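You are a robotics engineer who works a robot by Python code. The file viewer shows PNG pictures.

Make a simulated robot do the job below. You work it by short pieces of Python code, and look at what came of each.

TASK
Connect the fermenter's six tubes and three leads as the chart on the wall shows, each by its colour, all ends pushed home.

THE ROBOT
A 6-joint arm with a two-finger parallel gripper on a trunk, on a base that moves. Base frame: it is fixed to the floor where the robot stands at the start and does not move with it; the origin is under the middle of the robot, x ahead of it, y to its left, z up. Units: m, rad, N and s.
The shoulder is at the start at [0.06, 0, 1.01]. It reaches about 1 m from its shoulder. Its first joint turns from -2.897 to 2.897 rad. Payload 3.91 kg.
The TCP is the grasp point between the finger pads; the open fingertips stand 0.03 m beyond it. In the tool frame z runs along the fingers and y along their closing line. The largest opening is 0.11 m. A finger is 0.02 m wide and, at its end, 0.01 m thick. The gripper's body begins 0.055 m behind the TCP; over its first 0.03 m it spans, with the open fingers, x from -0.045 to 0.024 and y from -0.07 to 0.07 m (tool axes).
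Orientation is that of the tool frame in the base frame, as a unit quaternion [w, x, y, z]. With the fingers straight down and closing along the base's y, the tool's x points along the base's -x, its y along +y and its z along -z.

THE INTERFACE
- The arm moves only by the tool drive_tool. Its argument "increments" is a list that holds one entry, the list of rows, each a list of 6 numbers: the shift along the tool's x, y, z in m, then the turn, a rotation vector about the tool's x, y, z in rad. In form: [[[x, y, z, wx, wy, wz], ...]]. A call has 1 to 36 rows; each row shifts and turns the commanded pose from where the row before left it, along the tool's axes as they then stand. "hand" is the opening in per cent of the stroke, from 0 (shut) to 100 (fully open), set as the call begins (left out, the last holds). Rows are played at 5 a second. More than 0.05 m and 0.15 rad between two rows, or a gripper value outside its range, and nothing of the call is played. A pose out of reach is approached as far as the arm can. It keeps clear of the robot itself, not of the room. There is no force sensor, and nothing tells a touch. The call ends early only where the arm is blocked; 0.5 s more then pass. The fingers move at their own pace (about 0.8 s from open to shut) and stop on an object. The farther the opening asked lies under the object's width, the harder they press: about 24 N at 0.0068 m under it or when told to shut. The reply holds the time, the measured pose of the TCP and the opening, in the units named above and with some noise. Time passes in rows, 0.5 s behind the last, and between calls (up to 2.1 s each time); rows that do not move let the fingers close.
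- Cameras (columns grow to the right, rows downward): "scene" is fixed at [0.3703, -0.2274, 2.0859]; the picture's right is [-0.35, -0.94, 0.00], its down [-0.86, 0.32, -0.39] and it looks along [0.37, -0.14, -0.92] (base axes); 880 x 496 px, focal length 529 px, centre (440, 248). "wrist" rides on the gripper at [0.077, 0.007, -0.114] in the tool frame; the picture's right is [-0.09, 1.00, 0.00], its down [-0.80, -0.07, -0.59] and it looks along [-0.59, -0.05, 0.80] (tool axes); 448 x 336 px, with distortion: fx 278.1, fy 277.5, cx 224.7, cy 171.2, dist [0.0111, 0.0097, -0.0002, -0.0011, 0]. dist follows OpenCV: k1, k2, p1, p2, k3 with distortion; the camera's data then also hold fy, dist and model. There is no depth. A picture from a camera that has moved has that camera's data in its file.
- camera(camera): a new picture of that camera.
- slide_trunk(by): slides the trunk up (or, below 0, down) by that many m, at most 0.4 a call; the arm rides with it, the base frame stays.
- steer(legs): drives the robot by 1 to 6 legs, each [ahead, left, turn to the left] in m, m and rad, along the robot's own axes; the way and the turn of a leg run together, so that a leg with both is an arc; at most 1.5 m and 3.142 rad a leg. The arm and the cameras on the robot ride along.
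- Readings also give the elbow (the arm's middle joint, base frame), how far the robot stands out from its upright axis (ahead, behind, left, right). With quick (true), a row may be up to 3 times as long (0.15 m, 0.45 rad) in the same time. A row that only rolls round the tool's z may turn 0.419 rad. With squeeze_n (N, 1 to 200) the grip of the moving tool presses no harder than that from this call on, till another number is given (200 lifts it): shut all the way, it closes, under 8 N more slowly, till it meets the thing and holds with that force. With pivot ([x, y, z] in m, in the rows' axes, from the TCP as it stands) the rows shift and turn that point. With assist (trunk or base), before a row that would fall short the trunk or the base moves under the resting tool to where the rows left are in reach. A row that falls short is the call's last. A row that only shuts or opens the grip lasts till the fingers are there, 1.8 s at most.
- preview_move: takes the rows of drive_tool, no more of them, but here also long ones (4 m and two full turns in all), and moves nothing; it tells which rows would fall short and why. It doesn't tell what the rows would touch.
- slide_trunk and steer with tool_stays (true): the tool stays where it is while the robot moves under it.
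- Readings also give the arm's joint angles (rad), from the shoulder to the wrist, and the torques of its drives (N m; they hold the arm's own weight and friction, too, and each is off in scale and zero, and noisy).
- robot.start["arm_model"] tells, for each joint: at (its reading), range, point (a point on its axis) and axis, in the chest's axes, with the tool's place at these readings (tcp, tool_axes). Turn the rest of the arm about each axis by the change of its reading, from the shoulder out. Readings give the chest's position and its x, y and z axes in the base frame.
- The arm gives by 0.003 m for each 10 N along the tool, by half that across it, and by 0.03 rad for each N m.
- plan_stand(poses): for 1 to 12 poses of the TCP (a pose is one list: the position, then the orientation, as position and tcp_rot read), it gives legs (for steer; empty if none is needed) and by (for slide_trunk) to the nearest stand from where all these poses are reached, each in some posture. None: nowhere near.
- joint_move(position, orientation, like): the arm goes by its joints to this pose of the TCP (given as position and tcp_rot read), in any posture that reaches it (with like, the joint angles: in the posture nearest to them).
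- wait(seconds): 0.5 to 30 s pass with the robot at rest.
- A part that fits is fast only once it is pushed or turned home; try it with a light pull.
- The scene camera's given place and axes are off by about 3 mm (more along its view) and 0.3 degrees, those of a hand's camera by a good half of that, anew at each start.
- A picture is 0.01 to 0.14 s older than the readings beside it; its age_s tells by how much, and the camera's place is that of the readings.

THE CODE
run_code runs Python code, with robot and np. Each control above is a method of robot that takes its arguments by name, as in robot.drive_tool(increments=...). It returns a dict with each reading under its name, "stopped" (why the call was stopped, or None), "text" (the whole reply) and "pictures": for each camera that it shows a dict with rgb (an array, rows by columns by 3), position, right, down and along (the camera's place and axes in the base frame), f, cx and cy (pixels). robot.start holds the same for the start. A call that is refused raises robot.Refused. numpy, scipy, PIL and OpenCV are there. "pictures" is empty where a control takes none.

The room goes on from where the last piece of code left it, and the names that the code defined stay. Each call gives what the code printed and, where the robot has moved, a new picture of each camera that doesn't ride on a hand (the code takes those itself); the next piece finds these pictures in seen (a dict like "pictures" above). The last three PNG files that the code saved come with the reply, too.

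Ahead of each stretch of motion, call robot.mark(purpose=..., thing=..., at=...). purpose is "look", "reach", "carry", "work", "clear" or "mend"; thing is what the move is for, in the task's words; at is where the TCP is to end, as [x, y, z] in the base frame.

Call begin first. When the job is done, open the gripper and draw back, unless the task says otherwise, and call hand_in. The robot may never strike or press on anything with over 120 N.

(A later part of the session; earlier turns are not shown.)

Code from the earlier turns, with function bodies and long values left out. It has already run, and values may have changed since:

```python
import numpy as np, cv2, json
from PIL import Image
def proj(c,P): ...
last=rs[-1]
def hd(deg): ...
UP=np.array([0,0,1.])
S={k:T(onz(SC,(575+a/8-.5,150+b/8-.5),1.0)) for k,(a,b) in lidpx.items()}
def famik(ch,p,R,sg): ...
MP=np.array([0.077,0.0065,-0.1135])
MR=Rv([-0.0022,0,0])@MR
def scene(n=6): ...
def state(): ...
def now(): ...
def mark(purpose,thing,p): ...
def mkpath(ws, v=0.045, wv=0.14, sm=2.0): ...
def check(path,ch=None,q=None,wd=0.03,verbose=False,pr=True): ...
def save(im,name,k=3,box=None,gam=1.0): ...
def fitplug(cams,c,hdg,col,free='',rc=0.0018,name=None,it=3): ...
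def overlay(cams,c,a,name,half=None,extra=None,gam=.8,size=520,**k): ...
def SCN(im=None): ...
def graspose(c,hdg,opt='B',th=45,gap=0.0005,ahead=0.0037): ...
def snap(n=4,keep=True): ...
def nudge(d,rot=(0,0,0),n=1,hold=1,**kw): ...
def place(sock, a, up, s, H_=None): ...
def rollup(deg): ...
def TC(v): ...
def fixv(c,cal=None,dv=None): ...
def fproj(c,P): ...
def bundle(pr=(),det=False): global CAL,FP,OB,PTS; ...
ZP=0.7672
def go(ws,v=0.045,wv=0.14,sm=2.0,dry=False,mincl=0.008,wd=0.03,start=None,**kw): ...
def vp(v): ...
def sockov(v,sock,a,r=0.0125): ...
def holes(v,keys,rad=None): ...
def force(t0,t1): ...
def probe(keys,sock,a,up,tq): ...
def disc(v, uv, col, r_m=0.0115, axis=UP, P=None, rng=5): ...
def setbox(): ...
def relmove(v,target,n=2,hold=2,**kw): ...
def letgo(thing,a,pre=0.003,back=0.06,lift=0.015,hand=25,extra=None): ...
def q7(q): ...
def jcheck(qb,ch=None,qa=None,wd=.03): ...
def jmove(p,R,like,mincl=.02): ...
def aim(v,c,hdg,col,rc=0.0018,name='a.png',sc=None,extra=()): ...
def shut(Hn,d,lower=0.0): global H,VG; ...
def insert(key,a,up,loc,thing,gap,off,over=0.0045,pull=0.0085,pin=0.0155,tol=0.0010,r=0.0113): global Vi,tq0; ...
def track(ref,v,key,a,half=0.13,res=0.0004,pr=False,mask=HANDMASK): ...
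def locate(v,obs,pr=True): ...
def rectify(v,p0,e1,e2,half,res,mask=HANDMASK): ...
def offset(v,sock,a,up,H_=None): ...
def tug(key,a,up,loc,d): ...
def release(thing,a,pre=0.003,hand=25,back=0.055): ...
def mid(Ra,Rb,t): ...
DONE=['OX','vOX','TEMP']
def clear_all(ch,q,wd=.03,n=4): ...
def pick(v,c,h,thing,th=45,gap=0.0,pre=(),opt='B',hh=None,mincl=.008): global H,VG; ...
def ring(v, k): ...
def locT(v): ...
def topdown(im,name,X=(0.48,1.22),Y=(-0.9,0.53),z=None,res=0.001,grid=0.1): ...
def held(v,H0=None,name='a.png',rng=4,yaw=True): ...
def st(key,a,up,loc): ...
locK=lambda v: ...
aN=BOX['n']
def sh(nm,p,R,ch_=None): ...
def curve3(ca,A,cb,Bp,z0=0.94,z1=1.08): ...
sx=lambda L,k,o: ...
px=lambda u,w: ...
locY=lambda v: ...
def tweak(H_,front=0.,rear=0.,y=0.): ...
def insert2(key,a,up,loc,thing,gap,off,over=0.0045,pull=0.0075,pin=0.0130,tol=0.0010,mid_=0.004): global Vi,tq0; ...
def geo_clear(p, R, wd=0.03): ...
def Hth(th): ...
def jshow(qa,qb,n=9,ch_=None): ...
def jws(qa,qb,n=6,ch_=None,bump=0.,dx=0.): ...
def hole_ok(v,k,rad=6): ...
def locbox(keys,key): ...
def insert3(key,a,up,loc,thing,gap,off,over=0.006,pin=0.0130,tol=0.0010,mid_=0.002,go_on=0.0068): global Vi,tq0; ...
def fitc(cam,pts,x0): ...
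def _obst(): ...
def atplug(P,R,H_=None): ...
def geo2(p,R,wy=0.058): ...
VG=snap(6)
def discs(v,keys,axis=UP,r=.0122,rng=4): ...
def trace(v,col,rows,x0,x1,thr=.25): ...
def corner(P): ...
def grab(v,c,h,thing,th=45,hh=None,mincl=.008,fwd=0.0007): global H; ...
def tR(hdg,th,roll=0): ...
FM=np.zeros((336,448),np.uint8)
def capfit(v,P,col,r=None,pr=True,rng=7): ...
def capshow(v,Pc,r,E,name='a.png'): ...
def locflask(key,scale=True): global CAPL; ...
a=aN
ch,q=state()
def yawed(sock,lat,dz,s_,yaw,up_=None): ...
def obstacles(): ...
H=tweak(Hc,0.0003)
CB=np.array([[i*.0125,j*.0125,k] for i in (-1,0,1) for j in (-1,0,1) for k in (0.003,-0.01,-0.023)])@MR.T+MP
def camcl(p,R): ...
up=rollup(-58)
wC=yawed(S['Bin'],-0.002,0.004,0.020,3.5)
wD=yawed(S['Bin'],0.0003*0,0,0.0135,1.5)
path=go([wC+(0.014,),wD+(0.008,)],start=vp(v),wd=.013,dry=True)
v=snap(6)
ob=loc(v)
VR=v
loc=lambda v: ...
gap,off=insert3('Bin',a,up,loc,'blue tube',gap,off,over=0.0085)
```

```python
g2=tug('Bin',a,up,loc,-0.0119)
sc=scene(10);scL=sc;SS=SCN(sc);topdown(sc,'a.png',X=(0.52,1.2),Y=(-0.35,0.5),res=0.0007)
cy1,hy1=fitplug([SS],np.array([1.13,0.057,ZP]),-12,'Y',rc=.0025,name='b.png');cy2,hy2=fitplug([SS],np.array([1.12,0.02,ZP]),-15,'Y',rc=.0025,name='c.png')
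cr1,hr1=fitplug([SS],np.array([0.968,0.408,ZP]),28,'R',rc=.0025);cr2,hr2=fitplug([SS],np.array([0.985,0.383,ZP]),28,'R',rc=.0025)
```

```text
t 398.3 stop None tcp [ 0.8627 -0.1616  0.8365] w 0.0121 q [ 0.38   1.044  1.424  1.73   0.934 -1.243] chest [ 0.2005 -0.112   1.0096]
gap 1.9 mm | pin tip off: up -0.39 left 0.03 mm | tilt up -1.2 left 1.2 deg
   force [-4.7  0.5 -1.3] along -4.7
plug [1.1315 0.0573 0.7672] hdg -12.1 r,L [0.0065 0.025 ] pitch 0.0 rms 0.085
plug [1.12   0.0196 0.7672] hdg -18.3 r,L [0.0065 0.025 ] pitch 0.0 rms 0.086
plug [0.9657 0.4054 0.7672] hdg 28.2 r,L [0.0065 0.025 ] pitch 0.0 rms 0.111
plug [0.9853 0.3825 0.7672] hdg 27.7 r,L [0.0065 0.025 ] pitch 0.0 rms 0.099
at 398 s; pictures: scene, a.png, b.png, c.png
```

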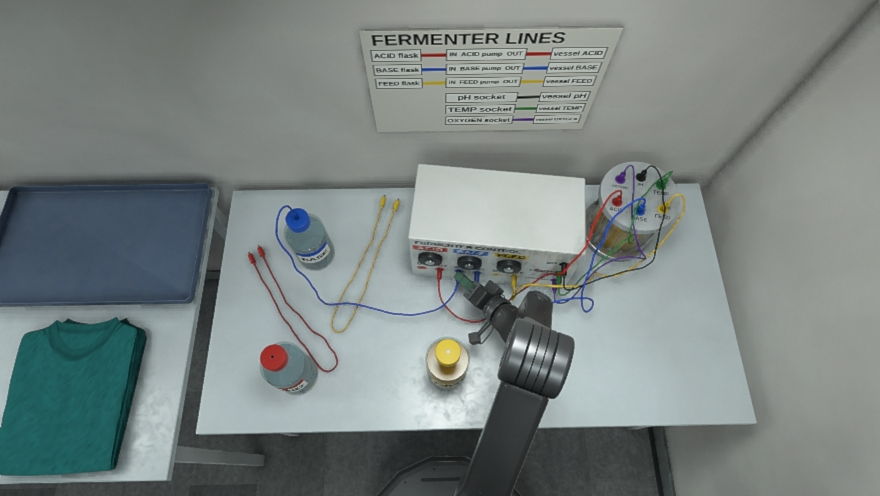

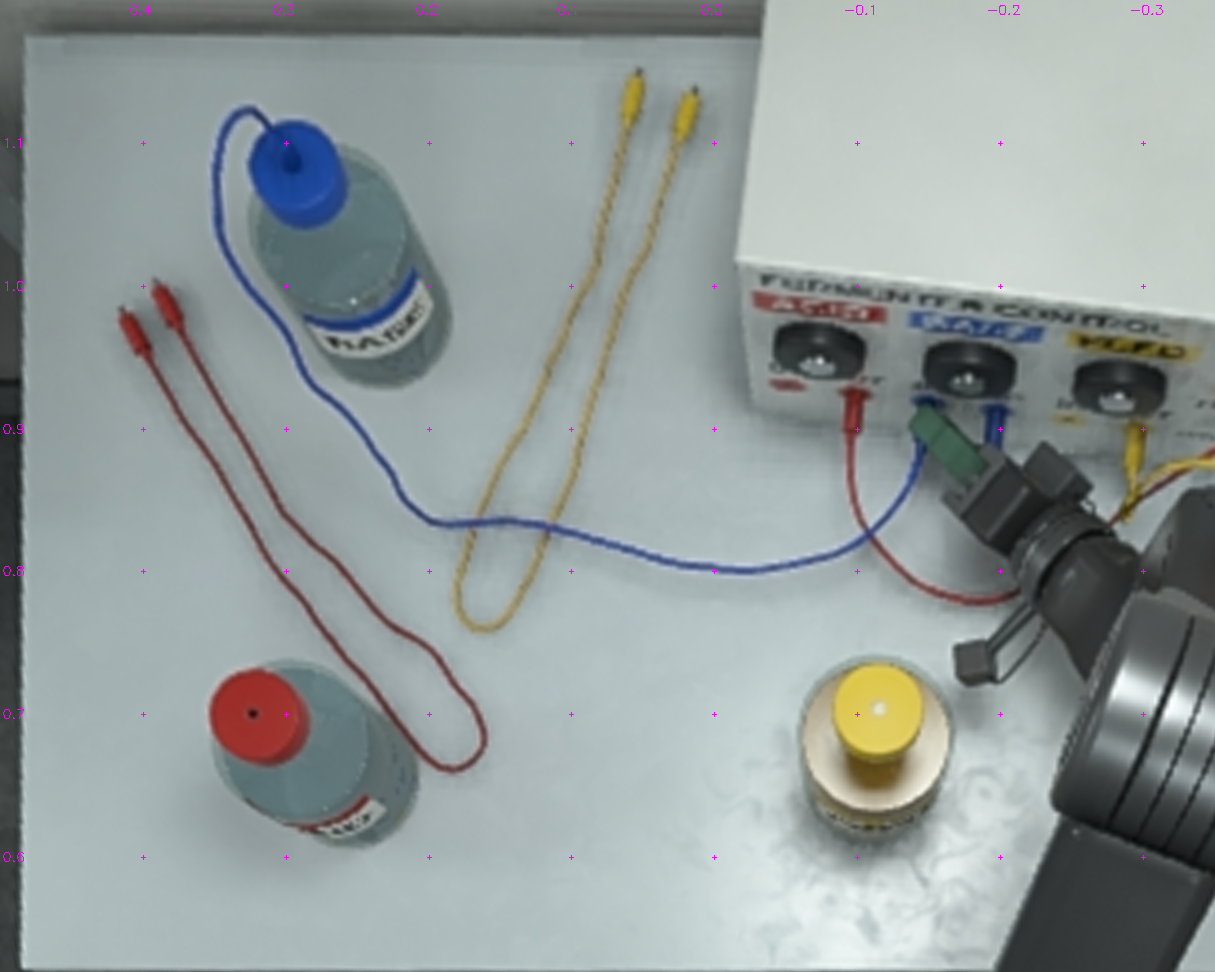

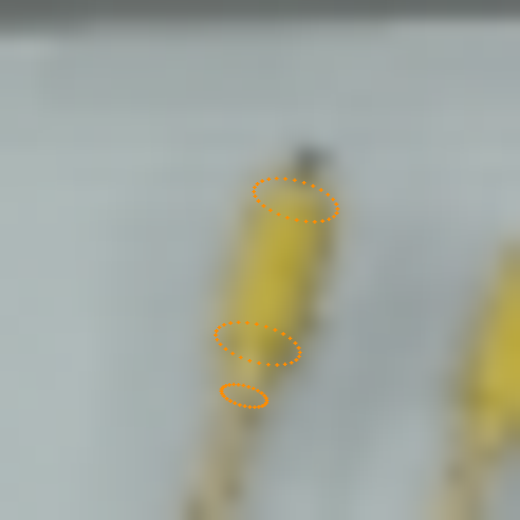

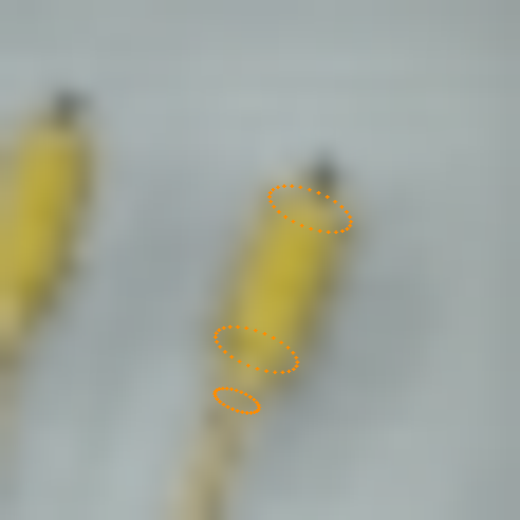

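```python
DONE.append('Bin');ch,q=state();pa,Ra=now()
w1=(pa-0.03*Ra[:,2]+Ra[:,1]*0.002,Ra,0.02);w2=(pa-0.062*Ra[:,2]+Ra[:,1]*0.012+UP*.008,Ra,0.025)
print([camcl(*w_) for w_ in mkpath([(pa,Ra),w1,w2])]);check(mkpath([(pa,Ra),w1,w2]),wd=.02)
OB=obstacles()
pg,Rg=graspose(cy2,hy2,gap=0);ph=pg-0.035*Rg[:,2]+UP*0.03
for p_ in (ph,pg): q_=famik(ch,p_,Rg,1);print(q_.round(2),clear_all(ch,q_,n=4))
qa=famik(ch,w2[0],Ra,1);qh=famik(ch,ph+UP*.07-hd(hy2)*.03,Rg,1)
Rs=[w[1] for w in jws(qa,qh,6,ch)]
Ps=[(0.81,-0.19,0.95),(0.805,-0.14,0.995),(0.82,-0.06,1.0),(0.87,0.02,0.99),(0.97,0.05,0.96)]
wsx=[(np.array(P),R_) for P,R_ in zip(Ps,Rs)]+[(ph+UP*.04-hd(hy2)*.02,Rg),(ph,Rg,0.03)]
path=mkpath([w2]+wsx);ok,qs,cl=check(path,ch,qa)
for (p_,R_),q_ in list(zip(path,qs))[::3]: print(p_.round(3),q_.round(2),clear_all(ch,q_,n=2))
```

```text
[0.0171, 0.0168, 0.0168, 0.0189, 0.0225, 0.0263, 0.0278]
rows 6 ok True minJ6 0.93 dq [0.02 0.04 0.03 0.02 0.01 0.01] clear (0.016, 'cam/fY', 0) with fingers (-0.002, 'fing/plug_Bout', 1) end [ 0.46  0.92  1.53  1.65  0.98 -1.21]
[-0.32  1.29  0.84 -0.96  0.55  1.38] [(0.028, 'body/box'), (0.05, 'fing/box'), (0.051, 'fore/fB'), (0.053, 'wrist/box')]
[-0.3   1.43  0.7  -0.95  0.54  1.34] [(0.001, 'fing/table'), (0.023, 'body/box'), (0.036, 'cam/table'), (0.045, 'fore/fB')]
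rows 18 ok True minJ6 0.55 dq [0.13 0.09 0.08 0.22 0.12 0.25] clear (0.027, 'cam/fY', 0) with fingers (0.022, 'fing/pumpB', 0) end [-0.32  1.29  0.84 -0.96  0.55  1.38]
[ 0.818 -0.191  0.878] [ 0.46  0.92  1.53  1.65  0.98 -1.21] [(0.021, 'fing/pumpB'), (0.023, 'fing/plug_Bout')]
[ 0.812 -0.19   0.93 ] [ 0.39  0.78  1.43  1.2   0.99 -0.69] [(0.034, 'fing/pumpB'), (0.05, 'body/pumpY')]
[ 0.807 -0.142  0.988] [ 0.17  0.64  1.33  0.66  1.08 -0.08] [(0.062, 'fing/pumpB'), (0.064, 'body/box')]
[ 0.836 -0.036  0.997] [-0.19  0.66  1.26  0.15  1.03  0.49] [(0.056, 'fing/box'), (0.056, 'fing/pumpR')]
[0.933 0.039 0.971] [-0.38  0.88  1.06 -0.33  0.94  0.9 ] [(0.031, 'body/box'), (0.038, 'fing/box')]
[1.04  0.042 0.899] [-0.36  1.14  0.95 -0.81  0.63  1.26] [(0.031, 'body/box'), (0.054, 'fing/box')]
[1.078 0.033 0.844] [-0.32  1.29  0.84 -0.96  0.55  1.38] [(0.028, 'body/box'), (0.05, 'fing/box')]
at 398 s; pictures: none, as the robot has not moved
```

```python
mark('clear','blue tube',w2[0]);nudge(a*0.002+Ra[:,1]*0.001,n=1,hold=1,hand=16)
pa,Ra=now();w1=(pa-0.03*Ra[:,2]+Ra[:,1]*0.001,Ra,0.02);w2=(pa-0.062*Ra[:,2]+Ra[:,1]*0.012+UP*.008,Ra,0.025)
go([w1,w2],wd=.018,mincl=.005)
v=snap(6);save(v['rgb'],'c.png',k=2,gam=.8);VBin=v
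mark('reach','yellow tube',pg);go(wsx,hold=1,hand=25)
v=snap(6);save(v['rgb'],'b.png',k=3,gam=.8)
c,h=aim(v,cy2,hy2,'Y',rc=.0025,sc=scL)
```

```text
t 399.1 stop None tcp [ 0.8617 -0.1616  0.8371] w 0.0177 q [ 0.379  1.042  1.424  1.73   0.93  -1.239] chest [ 0.1993 -0.1117  1.0094]
rows 6 ok True minJ6 0.93 dq [0.02 0.04 0.03 0.02 0.01 0.01] clear (0.016, 'cam/fY', 0) with fingers (-0.001, 'fing/plug_Bout', 1) end [ 0.46  0.92  1.53  1.65  0.98 -1.21]
t 400.9 stop None tcp [ 0.8176 -0.1899  0.8801] w 0.0181 q [ 0.461  0.918  1.532  1.651  0.983 -1.213] chest [ 0.1993 -0.1119  1.0095]
  err mm [ 0.7 -0.1  0.7] mrad [ 1.3 -0.2  0.1]
rows 19 ok True minJ6 0.55 dq [0.12 0.08 0.08 0.21 0.12 0.24] clear (0.026, 'cam/fY', 0) with fingers (0.022, 'fing/pumpB', 0) end [-0.32  1.29  0.84 -0.96  0.55  1.37]
t 405.8 stop None tcp [1.0771 0.0335 0.8403] w 0.0268 q [-0.321  1.288  0.848 -0.963  0.548  1.379] chest [ 0.2015 -0.1099  1.0098]
  err mm [-1.2  0.6 -2.8] mrad [-2.  5. -2.]
plug [1.12   0.0196 0.7672] hdg -18.3 r,L [0.0065 0.025 ] pitch 0.0 rms 0.086
plug [1.1187 0.021  0.7672] hdg -18.7 r,L [0.0065 0.025 ] pitch 0.0 rms 0.103
locate [ 0.2 -1.   1.1 -0.4 -0.3 -0.2] n 1 rms px 0.03
at 406 s; pictures: scene, c.png, b.png, a.png
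```

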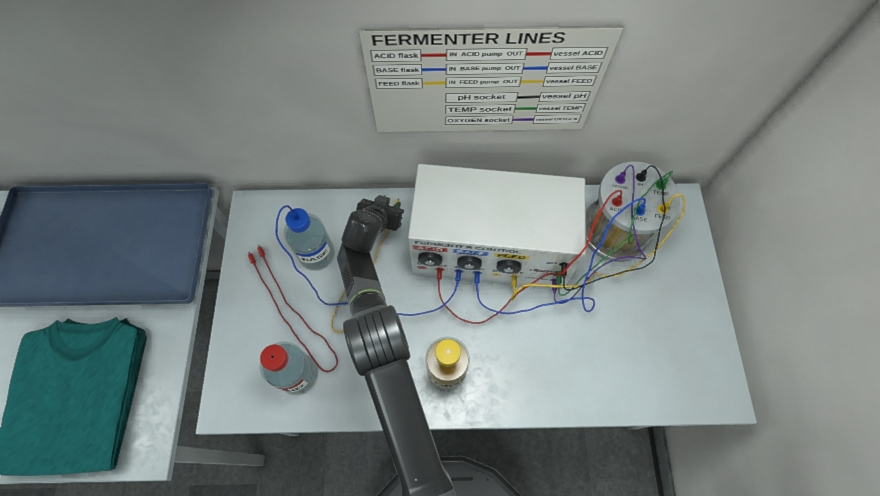

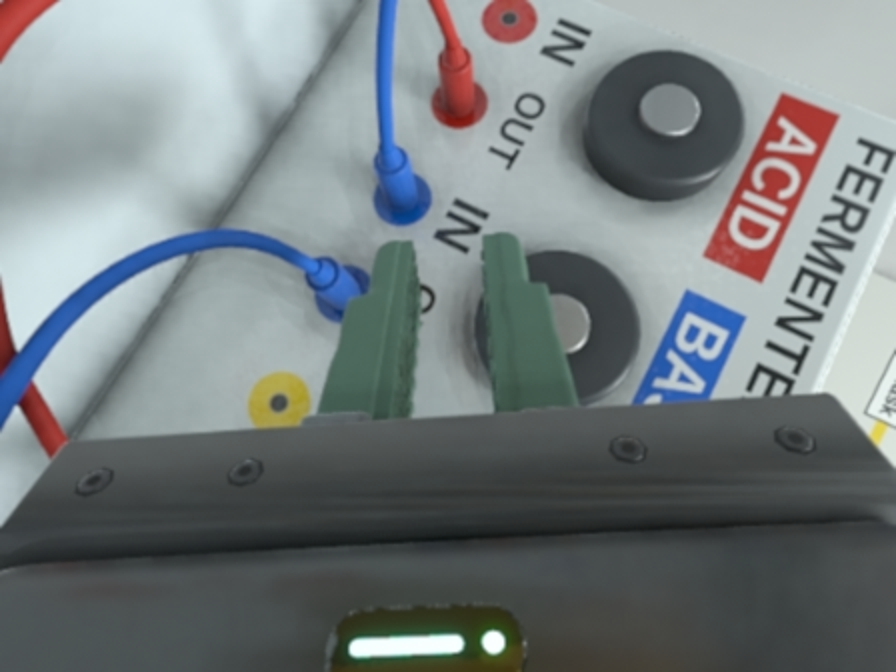

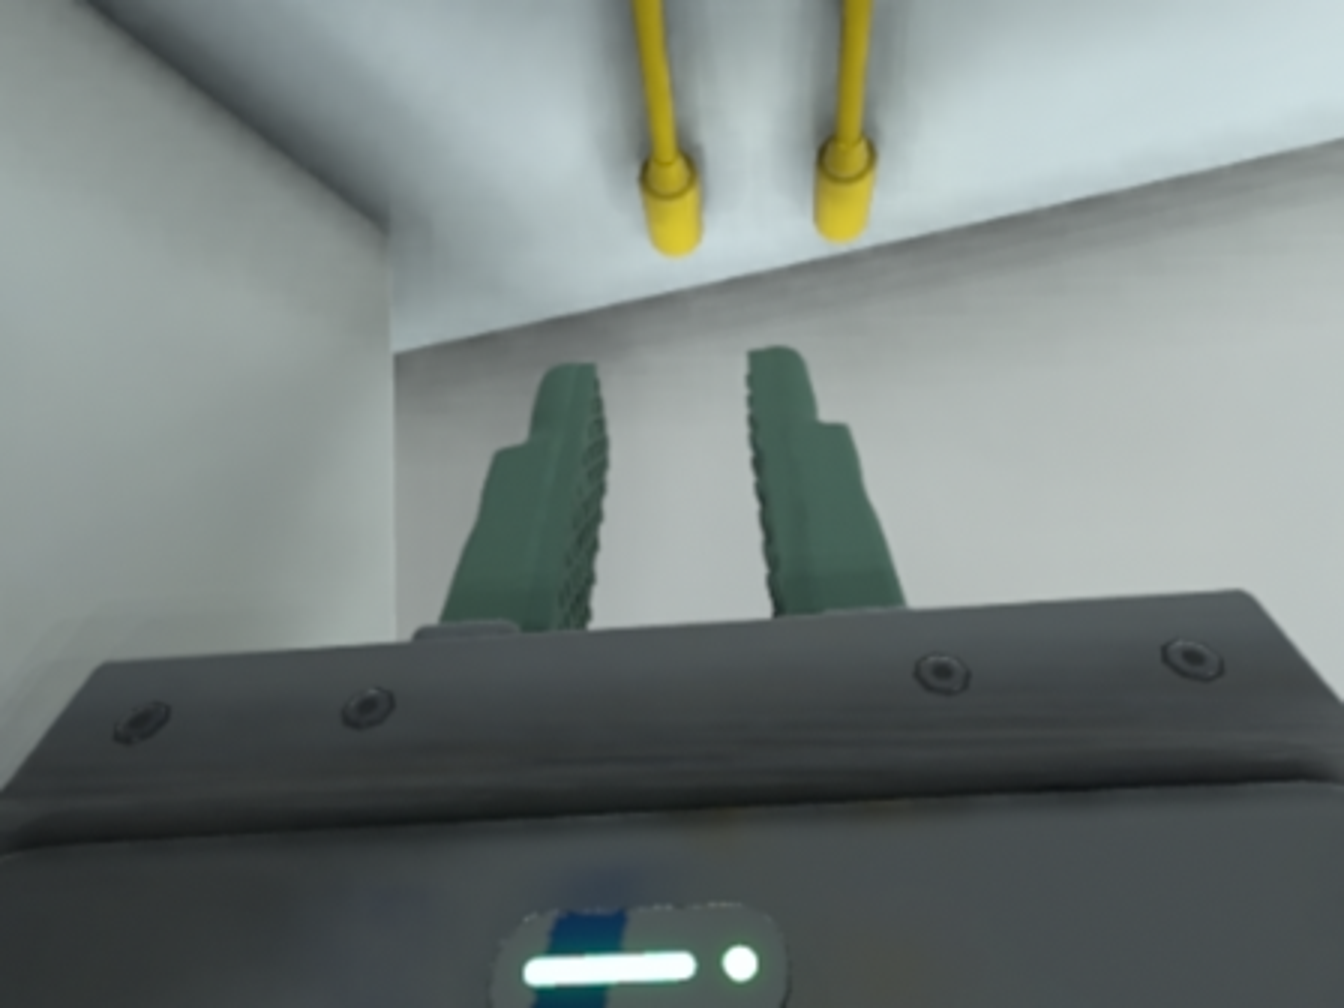

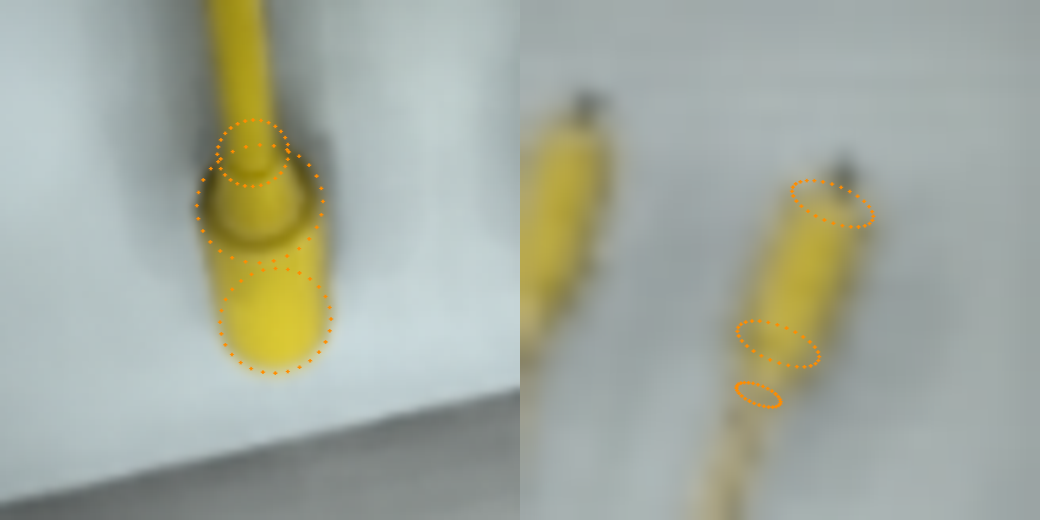

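```python
Hn,d,e=grab(v,c,h,'yellow tube',fwd=0.0)
```

```text
rows 5 ok True minJ6 0.54 dq [0.01 0.05 0.05 0.01 0.01 0.01] clear (0.023, 'body/box', 3) with fingers (0.001, 'fing/table', 4) end [-0.3   1.42  0.7  -0.95  0.54  1.35]
t 407.3 stop None tcp [1.1038 0.0261 0.7894] w 0.0268 q [-0.3    1.431  0.684 -0.942  0.545  1.339] chest [ 0.2016 -0.1099  1.0098]
  err mm [1.7 0.7 0.6] mrad [-3.  -1.6  0.4]
front, rear off (mm) [[-0.03, -0.1, -2.25], [-0.05, -0.14, -2.0]]
d [-0.     -0.0001 -0.0021] axial 1.3
t 407.8 stop None tcp [1.1045 0.0251 0.7891] w 0.0268 q [-0.3    1.433  0.684 -0.944  0.543  1.342] chest [ 0.2015 -0.1099  1.0098]
t 409.4 stop None tcp [1.1044 0.0252 0.789 ] w 0.0121 q [-0.298  1.433  0.684 -0.946  0.539  1.342] chest [ 0.2014 -0.1098  1.0098]
front shift up -0.99 y -0.37 | rear up -0.92 y -0.42 mm
held {'c': array([ 0.0023, -0.0004,  0.0299]), 'a': array([-0.7051,  0.0012,  0.7091])} angle to z -44.8
axial after 2.0
at 409 s; pictures: scene, a.png, b.png
```

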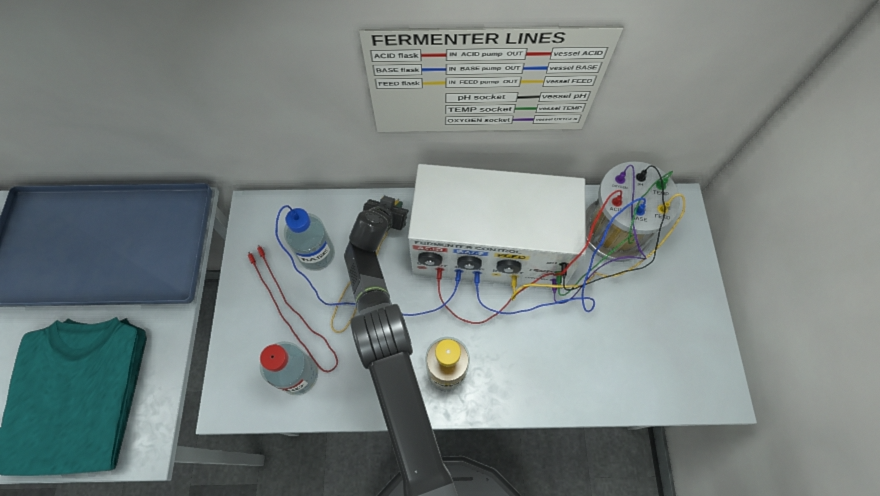

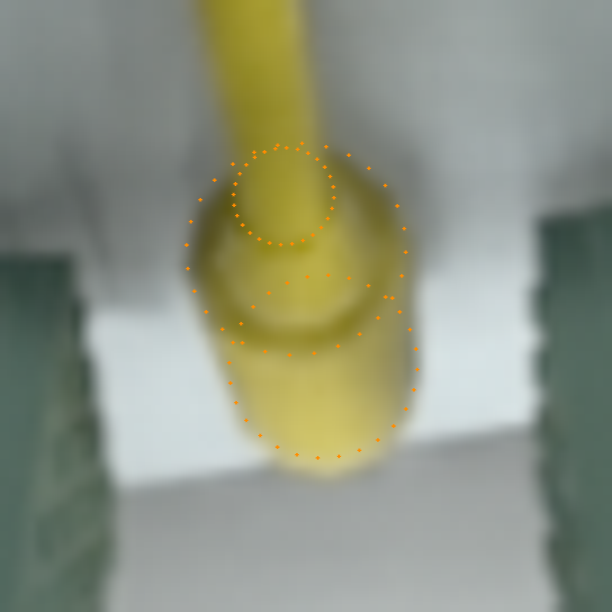

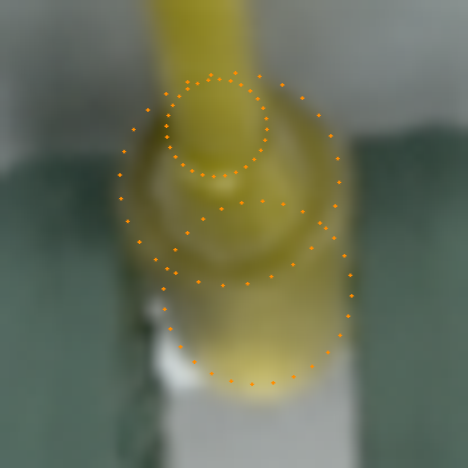

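```python
print(now(),state(),H,DONE)
print({k:np.round(v,4) for k,v in S.items()})
```

```text
(array([1.1046, 0.0255, 0.7885]), array([[-0.6688,  0.3152,  0.6733],
       [ 0.2217,  0.949 , -0.224 ],
       [-0.7096, -0.0005, -0.7046]])) ((array([ 0.2014, -0.1098,  1.0098]), array([[ 1.    , -0.005 ,  0.0019],
       [ 0.005 ,  1.    ,  0.0009],
       [-0.0019, -0.0008,  1.    ]])), array([-0.298,  1.433,  0.684, -0.946,  0.539,  1.342])) {'c': array([ 0.0026, -0.0004,  0.0296]), 'a': array([-0.7051,  0.0012,  0.7091])} ['OX', 'vOX', 'TEMP', 'vTEMP', 'pH', 'vpH', 'vY', 'Yout', 'Rout', 'vR', 'vB', 'Bout', 'fB', 'Bin']
{'vOX': array([ 1.0773, -0.5439,  0.9596]), 'vpH': array([ 1.0823, -0.5956,  0.9596]), 'vTEMP': array([ 1.0581, -0.6412,  0.9597]), 'vR': array([ 1.0151, -0.526 ,  0.9597]), 'vB': array([ 0.9897, -0.577 ,  0.9596]), 'vY': array([ 0.9937, -0.6335,  0.9597]), 'Rin': array([ 0.9085, -0.0528,  0.8249]), 'Rout': array([ 0.9029, -0.0984,  0.8249]), 'Bin': array([ 0.8969, -0.147 ,  0.8249]), 'Bout': array([ 0.8912, -0.1925,  0.8249]), 'Yin': array([ 0.8852, -0.2412,  0.8249]), 'Yout': array([ 0.8796, -0.2867,  0.8249]), 'pH': array([ 0.8671, -0.3878,  0.9356]), 'TEMP': array([ 0.8671, -0.3878,  0.8802]), 'OX': array([ 0.8671, -0.3878,  0.8252]), 'fR': array([0.6558, 0.2565, 0.9812]), 'fB': array([0.9785, 0.234 , 0.9792]), 'fY': array([ 0.6588, -0.1101,  0.9812])}
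at 409 s; pictures: none, as the robot has not moved
```

```python
sc=scene(4);topdown(sc,'a.png',z=0.80)
Image.fromarray(np.clip(VG['rgb'],0,255).astype(np.uint8)).resize((896,672),Image.BICUBIC).save('b.png')
topdown(scL,'c.png',z=0.77)
```

```text
at 409 s; pictures: a.png, b.png, c.png
```

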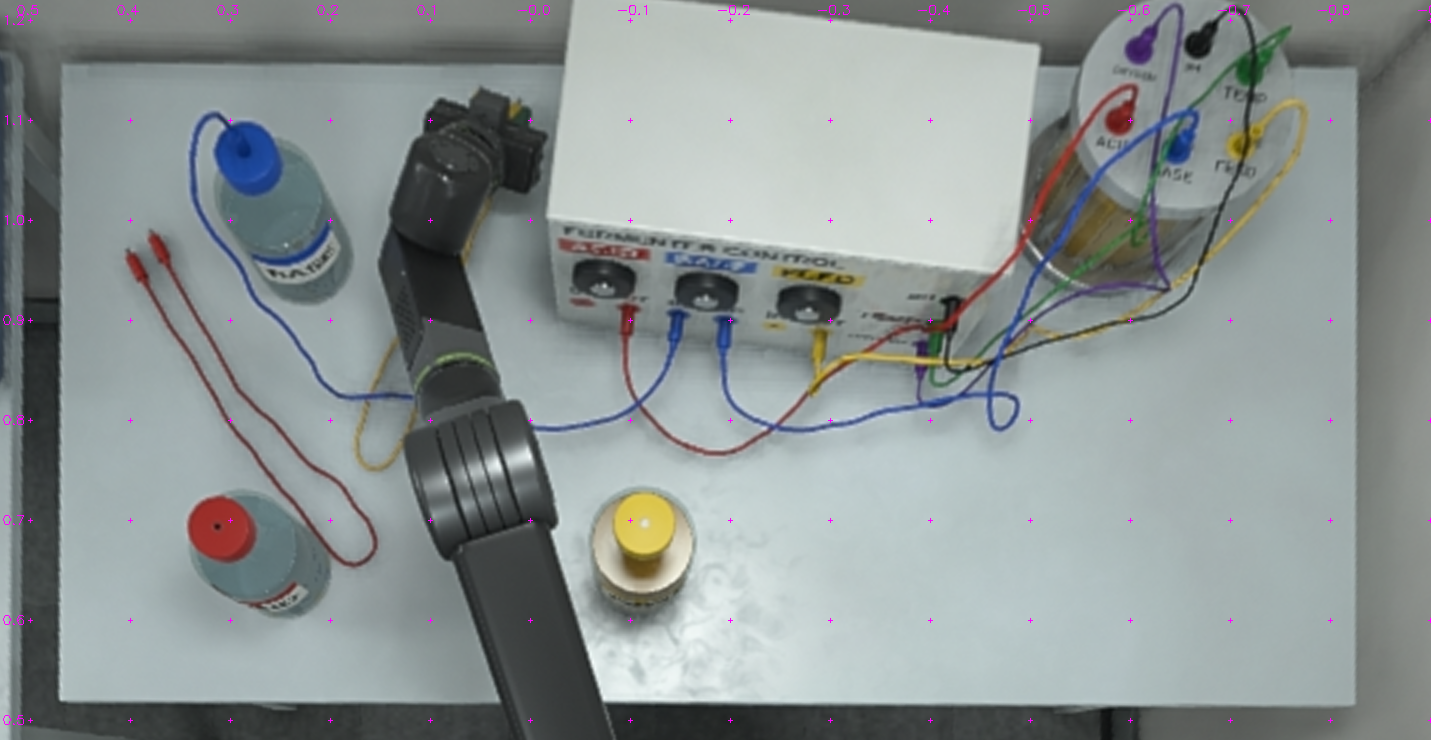

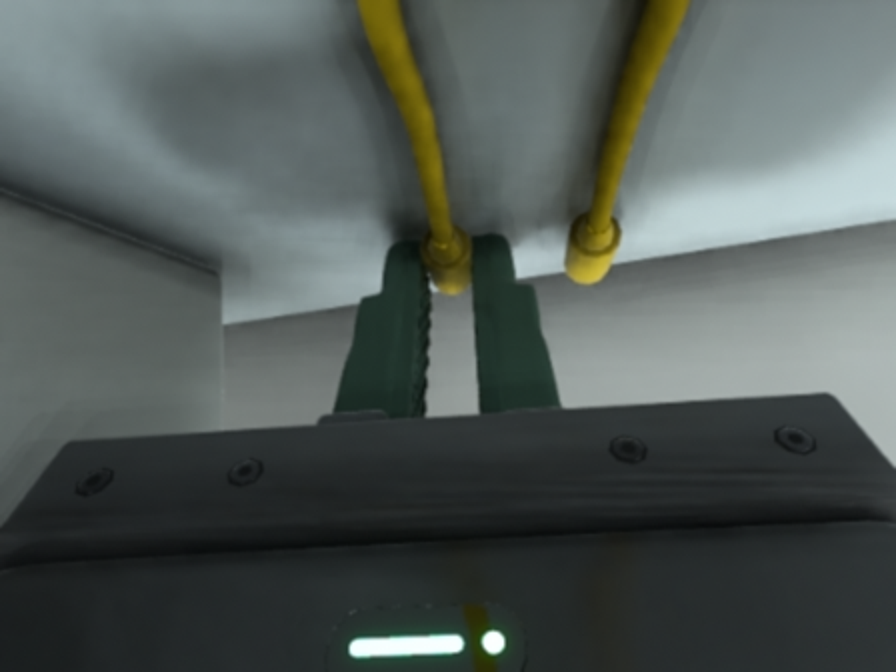

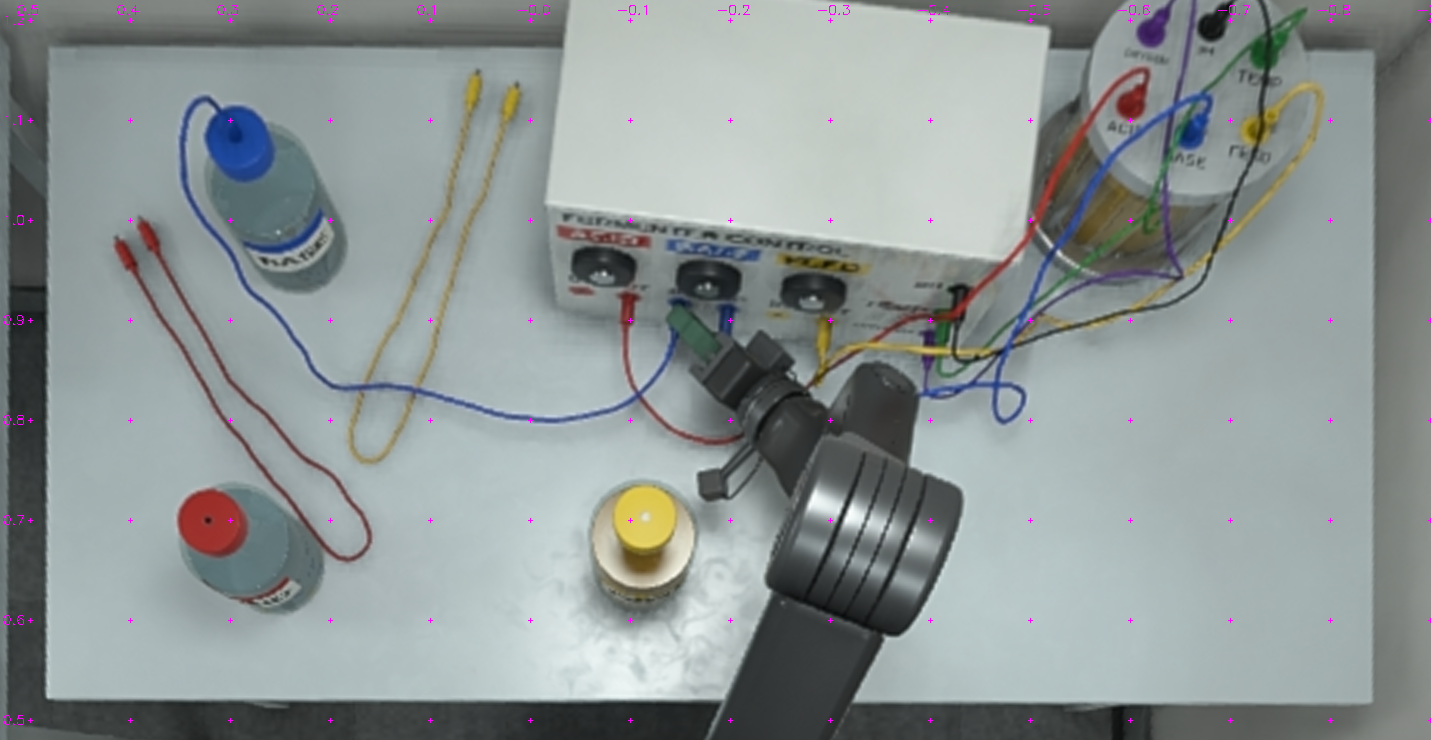

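```python
H=tweak(H,0.0009);print(H)
OB=obstacles();ch,q=state();a=aN
for roll in (-25,-18,-12,-6,0,8,15):
    up=rollup(roll)
    for s_ in (0.04,0.0):
        p,R=place(S['Yin'],a,up,s_);qq=famik(ch,p,R,1)
        print(roll,s_,None if qq is None else (qq.round(2),clear_all(ch,qq,n=3)))
```

```text
{'c': array([ 0.0023, -0.0004,  0.0293]), 'a': array([-0.7301,  0.0012,  0.6833])}
-25 0.04 (array([ 0.42,  0.86,  1.56,  1.56,  0.51, -1.47]), [(0.017, 'fing/plug_Yout'), (0.03, 'fing/plug_Bout'), (0.044, 'fing/box')])
-25 0.0 (array([ 0.38,  0.9 ,  1.45,  1.45,  0.49, -1.32]), [(0.004, 'fing/box'), (0.009, 'body/pumpY'), (0.009, 'fing/plug_Yout')])
-18 0.04 (array([ 0.37,  0.84,  1.58,  1.56,  0.4 , -1.53]), [(0.017, 'fing/plug_Yout'), (0.028, 'fing/plug_Bout'), (0.044, 'fing/box')])
-18 0.0 (array([ 0.33,  0.88,  1.47,  1.41,  0.37, -1.33]), [(0.004, 'fing/box'), (0.009, 'body/pumpY'), (0.011, 'fing/plug_Yout')])
-12 0.04 (array([ 0.34,  0.82,  1.59,  1.58,  0.3 , -1.59]), [(0.018, 'fing/plug_Yout'), (0.026, 'fing/plug_Bout'), (0.039, 'cam/fY')])
-12 0.0 (array([ 0.29,  0.86,  1.48,  1.36,  0.27, -1.33]), [(0.004, 'fing/box'), (0.009, 'body/pumpY'), (0.013, 'fing/plug_Yout')])
-6 0.04 (array([ 0.3 ,  0.81,  1.6 ,  1.63,  0.2 , -1.68]), [(0.018, 'fing/plug_Yout'), (0.024, 'fing/plug_Bout'), (0.034, 'cam/fY')])
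-6 0.0 (array([ 0.24,  0.86,  1.49,  1.28,  0.16, -1.28]), [(0.004, 'fing/box'), (0.009, 'body/pumpY'), (0.015, 'fing/plug_Yout')])
0 0.04 (array([ 0.29,  0.81,  1.62,  1.82,  0.12, -1.94]), [(0.02, 'fing/plug_Yout'), (0.022, 'fing/plug_Bout'), (0.028, 'cam/fY')])
0 0.0 (array([ 0.17,  0.85,  1.52,  1.03,  0.04, -1.06]), [(0.004, 'fing/box'), (0.01, 'body/pumpY'), (0.015, 'fing/plug_Yout')])
8 0.04 None
8 0.0 None
15 0.04 None
15 0.0 (array([ 0.28,  0.9 ,  1.72, -2.83,  0.27,  2.55]), [(0.004, 'fing/box'), (0.013, 'fing/pumpY'), (0.014, 'fing/plug_Bout')])
at 409 s; pictures: none, as the robot has not moved
```

```python
up=rollup(-18);pE,RE=place(S['Yin'],a,up,0.04)
p,R=now()
ws=[(p+UP*0.025-hd(-18)*0.012,R,0.025),
    atplug((1.05,0.045,0.88),tR(-14,42,4)),
    atplug((0.93,0.05,0.96),tR(-8,35,2)),
    atplug((0.845,0.005,0.99),tR(-5,30,-4)),
    atplug((0.815,-0.10,0.98),tR(-5,30,-12)),
    atplug((0.825,-0.20,0.92),tR(-7,38,-17)),
    yawed(S['Yin'],0.003,0.025,0.048,0,up),
    (pE,RE,0.025)]
path=go(ws,dry=True,wd=.014);ok,qs,cl=check(path,wd=.014)
for (pp,RR),qq in zip(path,qs): print((pp+RR@H['c']).round(3),qq.round(2),clear_all(ch,qq,.014,n=2))
```

```text
rows 19 ok True minJ6 0.36 dq [0.11 0.11 0.11 0.34 0.05 0.4 ] clear (0.023, 'body/box', 0) with fingers (0.006, 'fing/table', 0) end [ 0.37  0.84  1.58  1.56  0.4  -1.53]
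rows 19 ok True minJ6 0.36 dq [0.11 0.11 0.11 0.34 0.05 0.4 ] clear (0.023, 'body/box', 0) with fingers (0.006, 'fing/table', 0) end [ 0.37  0.84  1.58  1.56  0.4  -1.53]
[1.123 0.019 0.766] [-0.3   1.43  0.68 -0.95  0.54  1.34] [(0.0, 'fing/table'), (0.022, 'body/box')]
[1.12  0.02  0.772] [-0.3   1.41  0.71 -0.95  0.54  1.35] [(0.006, 'fing/table'), (0.023, 'body/box')]
[1.109 0.024 0.791] [-0.31  1.36  0.77 -0.96  0.54  1.36] [(0.025, 'fing/table'), (0.026, 'body/box')]
[1.089 0.031 0.823] [-0.33  1.27  0.87 -0.94  0.55  1.33] [(0.031, 'body/box'), (0.051, 'fore/fB')]
[1.064 0.039 0.859] [-0.35  1.17  0.96 -0.9   0.57  1.27] [(0.037, 'body/box'), (0.058, 'body/fB')]
[1.033 0.045 0.89 ] [-0.37  1.07  1.07 -0.85  0.58  1.21] [(0.038, 'body/box'), (0.062, 'wrist/box')]
[0.996 0.047 0.916] [-0.39  0.96  1.18 -0.78  0.58  1.15] [(0.034, 'body/box'), (0.066, 'fing/box')]
[0.959 0.048 0.941] [-0.4   0.86  1.28 -0.7   0.58  1.07] [(0.032, 'body/box'), (0.062, 'fing/box')]
[0.921 0.042 0.961] [-0.41  0.75  1.37 -0.6   0.57  0.98] [(0.05, 'fing/box'), (0.052, 'body/box')]
[0.884 0.025 0.976] [-0.39  0.65  1.47 -0.47  0.56  0.86] [(0.04, 'fing/box'), (0.078, 'fing/pumpR')]
[0.852 0.    0.985] [-0.35  0.57  1.55 -0.33  0.53  0.7 ] [(0.051, 'fing/box'), (0.078, 'fing/pumpR')]
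[ 0.833 -0.035  0.986] [-0.27  0.51  1.6  -0.16  0.5   0.51] [(0.065, 'fing/box'), (0.073, 'fing/pumpR')]
[ 0.822 -0.077  0.981] [-0.16  0.49  1.63  0.05  0.48  0.26] [(0.071, 'cam/fY'), (0.071, 'fing/box')]
[ 0.818 -0.116  0.968] [-0.05  0.49  1.64  0.25  0.44  0.02] [(0.053, 'cam/fY'), (0.066, 'fing/pumpB')]
[ 0.82  -0.155  0.947] [ 0.06  0.53  1.64  0.49  0.39 -0.26] [(0.027, 'cam/fY'), (0.047, 'fing/pumpB')]
[ 0.824 -0.189  0.922] [ 0.17  0.59  1.62  0.78  0.36 -0.61] [(0.028, 'cam/fY'), (0.037, 'fing/pumpB')]
[ 0.825 -0.214  0.888] [ 0.27  0.67  1.61  1.12  0.36 -1.01] [(0.03, 'cam/fY'), (0.031, 'fing/pumpY')]
[ 0.828 -0.228  0.852] [ 0.34  0.76  1.6   1.42  0.38 -1.35] [(0.036, 'fing/pumpY'), (0.038, 'cam/fY')]
[ 0.831 -0.234  0.831] [ 0.37  0.82  1.59  1.54  0.39 -1.5 ] [(0.027, 'fing/plug_Yout'), (0.036, 'fing/plug_Bout')]
[ 0.833 -0.235  0.825] [ 0.37  0.84  1.58  1.56  0.4  -1.53] [(0.024, 'fing/plug_Yout'), (0.034, 'fing/plug_Bout')]
at 409 s; pictures: none, as the robot has not moved
```

```python
mark('carry','yellow tube to FEED pump IN',pE)
r=go(ws,wd=.014,hold=2)
v=snap(6);save(v['rgb'],'b.png',2) if False else Image.fromarray(np.clip(v['rgb'],0,255).astype(np.uint8)).resize((1120,840),Image.BICUBIC).save('b.png')
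sc=scene(4);topdown(sc,'a.png',z=0.80);print(last.get('opening'),state()[1])
```

```text
rows 19 ok True minJ6 0.36 dq [0.11 0.11 0.11 0.34 0.05 0.4 ] clear (0.023, 'body/box', 0) with fingers (0.006, 'fing/table', 0) end [ 0.37  0.84  1.58  1.56  0.4  -1.53]
t 413.9 stop None tcp [ 0.8098 -0.2395  0.8439] w 0.012 q [ 0.375  0.836  1.59   1.578  0.396 -1.548] chest [ 0.2007 -0.1115  1.009 ]
  err mm [-4.7 -0.8 -2.2] mrad [-0.3  1.7 -0.4]
None [ 0.375  0.836  1.59   1.578  0.396 -1.548]
at 414 s; pictures: scene, b.png, a.png
```

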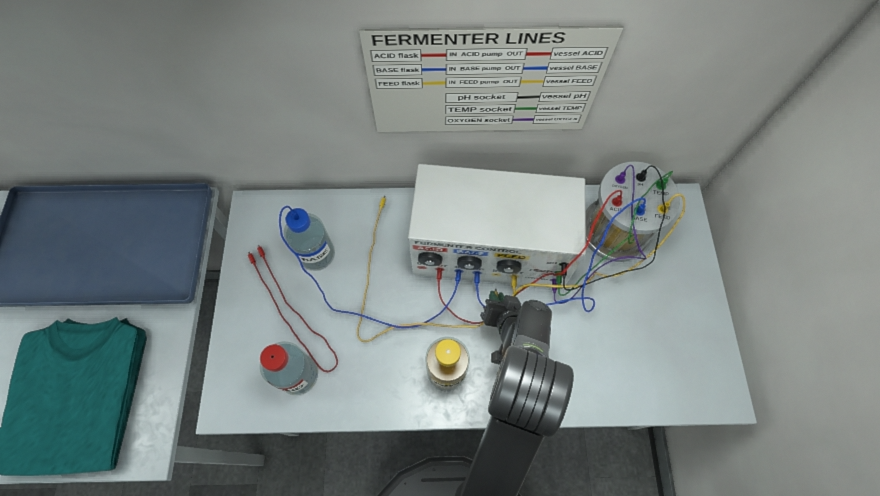

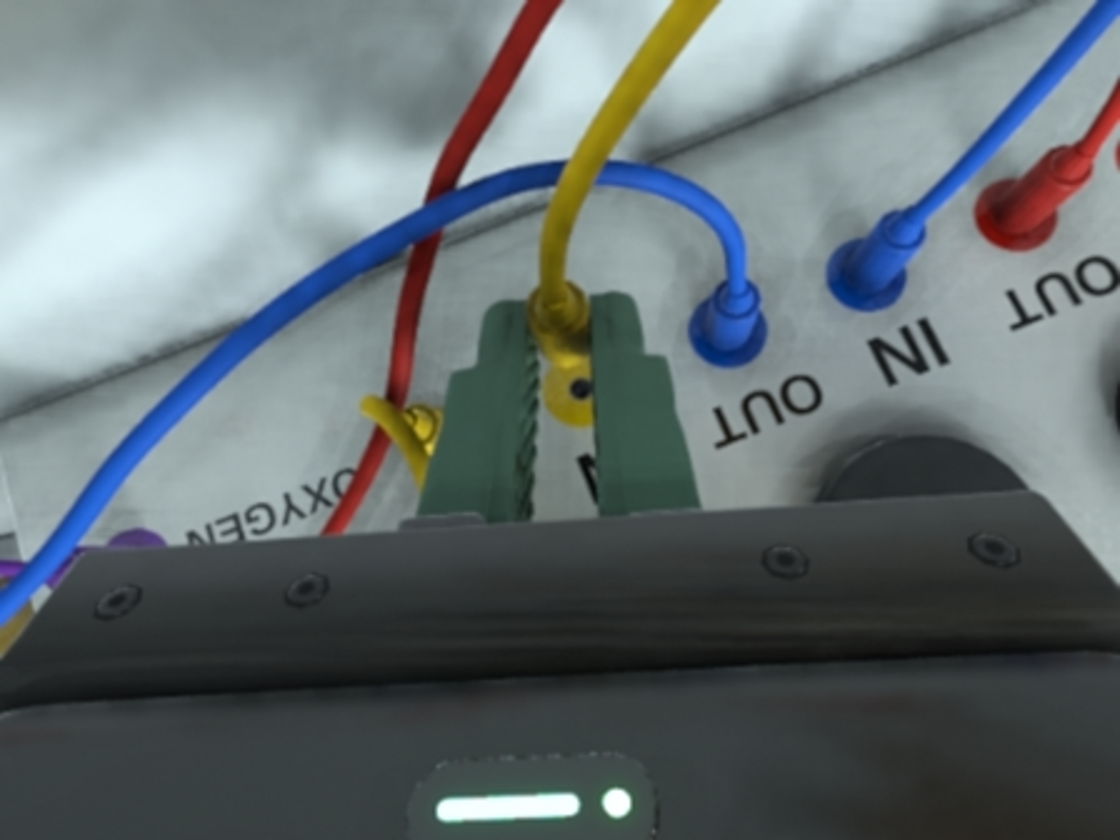

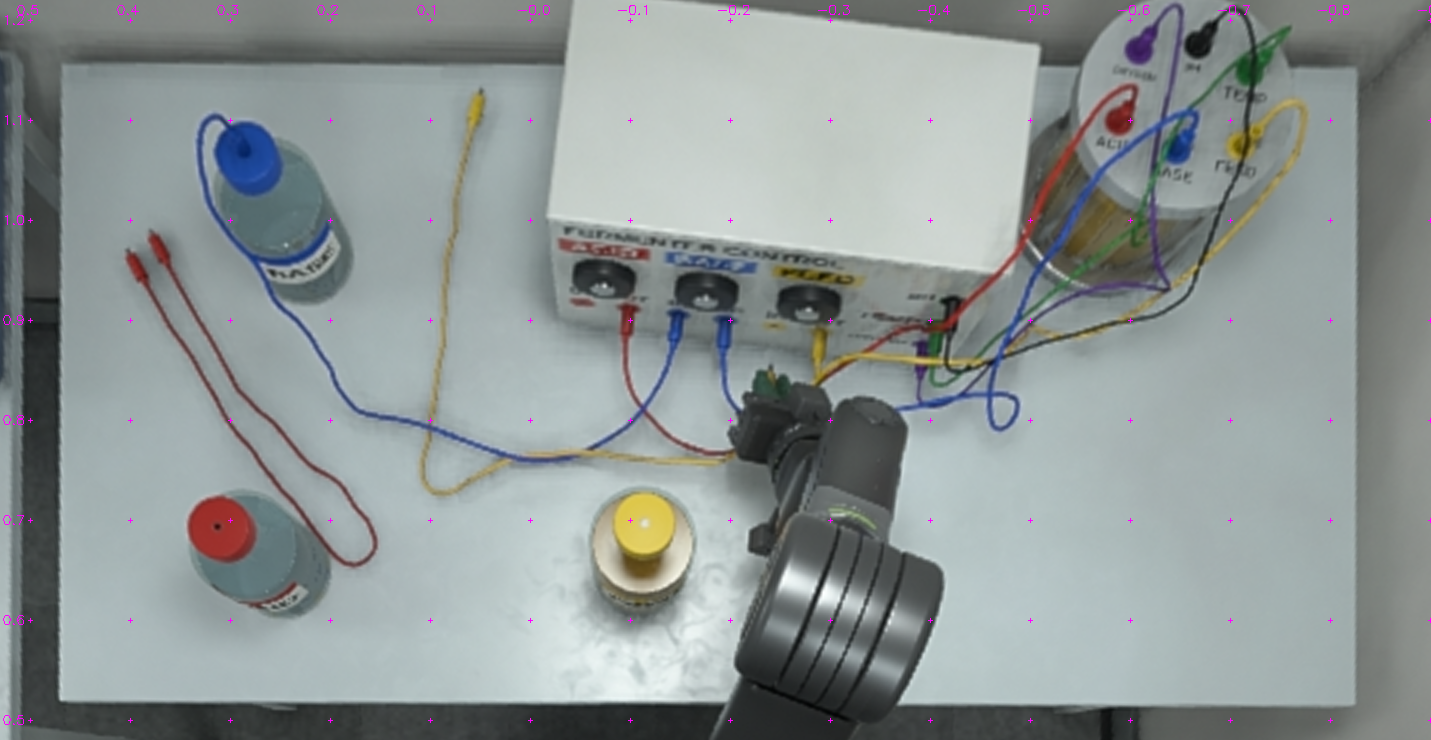

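```python
VR=v
ob=[hole_ok(v,'Yin',5)]+discs(v,['Bout','Bin','Rout'],axis=aN,r=.0122)
print([(k,np.round(u-proj(fixv(v),S[k]),1)) for k,u in ob])
locate(v,ob);gap,off=offset(v,S['Yin'],a,up)
Hf=held(v,H,name=None,rng=3)
overlay([TC(v)],H['c'],H['a'],'a.png',half=30,size=720,gam=.7,extra=sockov(v,S['Yin'],a,.0122))
I=np.clip(v['rgb'],0,255).astype(np.uint8);uv=proj(TC(v),H['c']);x0,y0=int(uv[0])-30,int(uv[1])-30
Image.fromarray((255*(I[y0:y0+60,x0:x0+60]/255)**.7).astype(np.uint8)).resize((720,720),Image.BICUBIC).save('b.png')
```

```text
[('Yin', array([ 0.2, -0.2])), ('Bout', array([ 0. , -0.5])), ('Bin', array([ 0.1, -0.6])), ('Rout', array([ 0.3, -0.6]))]
locate [ 0.2 -0.1  0.2  0.9 -0.2 -0.7] n 4 rms px 0.09
gap 44.4 mm | pin tip off: up -0.93 left -2.12 mm | tilt up -0.1 left -0.1 deg
front shift up -1.66 y -0.97 | rear up 0.34 y -0.33 mm
held {'c': array([ 0.0027, -0.0006,  0.0298]), 'a': array([-0.6731, -0.0153,  0.7394])} angle to z -42.3
at 414 s; pictures: a.png, b.png
```

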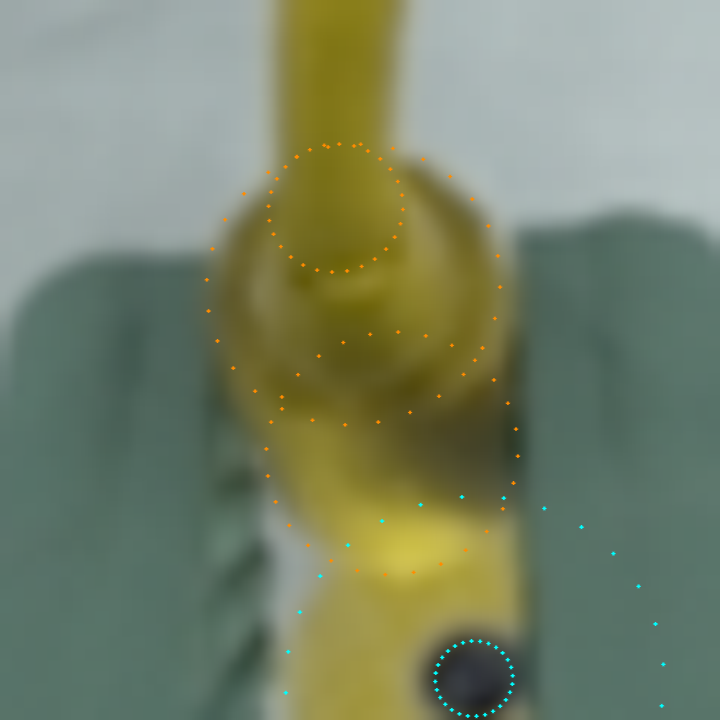

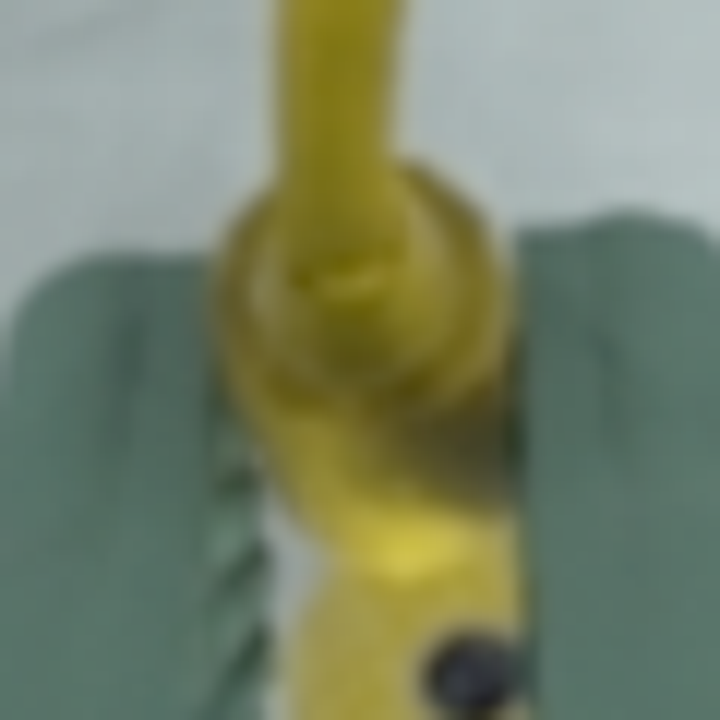

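```python
H=tweak(H,0.0001,0.0001,0.0002);gap,off=offset(v,S['Yin'],a,up)
def locY(v):
    ks=[k for k in ['Bout','Bin','Rout'] if 20<proj(fixv(v),S[k])[0]<425 and 20<proj(fixv(v),S[k])[1]<180 and not FM[int(proj(fixv(v),S[k])[1]),int(proj(fixv(v),S[k])[0])-14]]
    return discs(v,ks,axis=aN,r=.0122)+track(VR,v,'Yin',a)
loc=locY
gap,off=insert3('Yin',a,up,loc,'yellow tube into FEED pump IN',gap,off,over=0.008)
```

```text
gap 44.4 mm | pin tip off: up -0.82 left -1.92 mm | tilt up -0.1 left -0.1 deg
t 415.7 stop None tcp [ 0.8427 -0.2407  0.846 ] w 0.012 q [ 0.335  0.867  1.499  1.459  0.372 -1.388] chest [ 0.2009 -0.1114  1.009 ]
gap 12.2 mm | pin tip off: up -1.27 left 1.40 mm | tilt up -0.1 left -0.1 deg
t 416.4 stop None tcp [ 0.8419 -0.2425  0.8458] w 0.012 q [ 0.337  0.866  1.499  1.45   0.374 -1.379] chest [ 0.2008 -0.1114  1.009 ]
gap 12.1 mm | pin tip off: up 0.18 left 0.23 mm | tilt up -0.1 left -0.1 deg
t 417.3 stop None tcp [ 0.8513 -0.2437  0.8473] w 0.0121 q [ 0.328  0.876  1.473  1.41   0.367 -1.332] chest [ 0.1982 -0.1111  1.0107]
gap 3.9 mm | pin tip off: up 0.38 left -0.11 mm | tilt up -0.1 left -0.1 deg
   force [ 4.9  0.7 -2.1] along 4.7
t 418.7 stop None tcp [ 0.8563 -0.2439  0.8456] w 0.0121 q [ 0.318  0.883  1.449  1.349  0.368 -1.262] chest [ 0.1977 -0.1107  1.0106]
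gap -2.1 mm | pin tip off: up 0.03 left -0.19 mm | tilt up -0.7 left -0.1 deg
   force [13.8 -2.8  0.5] along 14.0
commanded gap -8.0
at 419 s; pictures: scene, b.png
```

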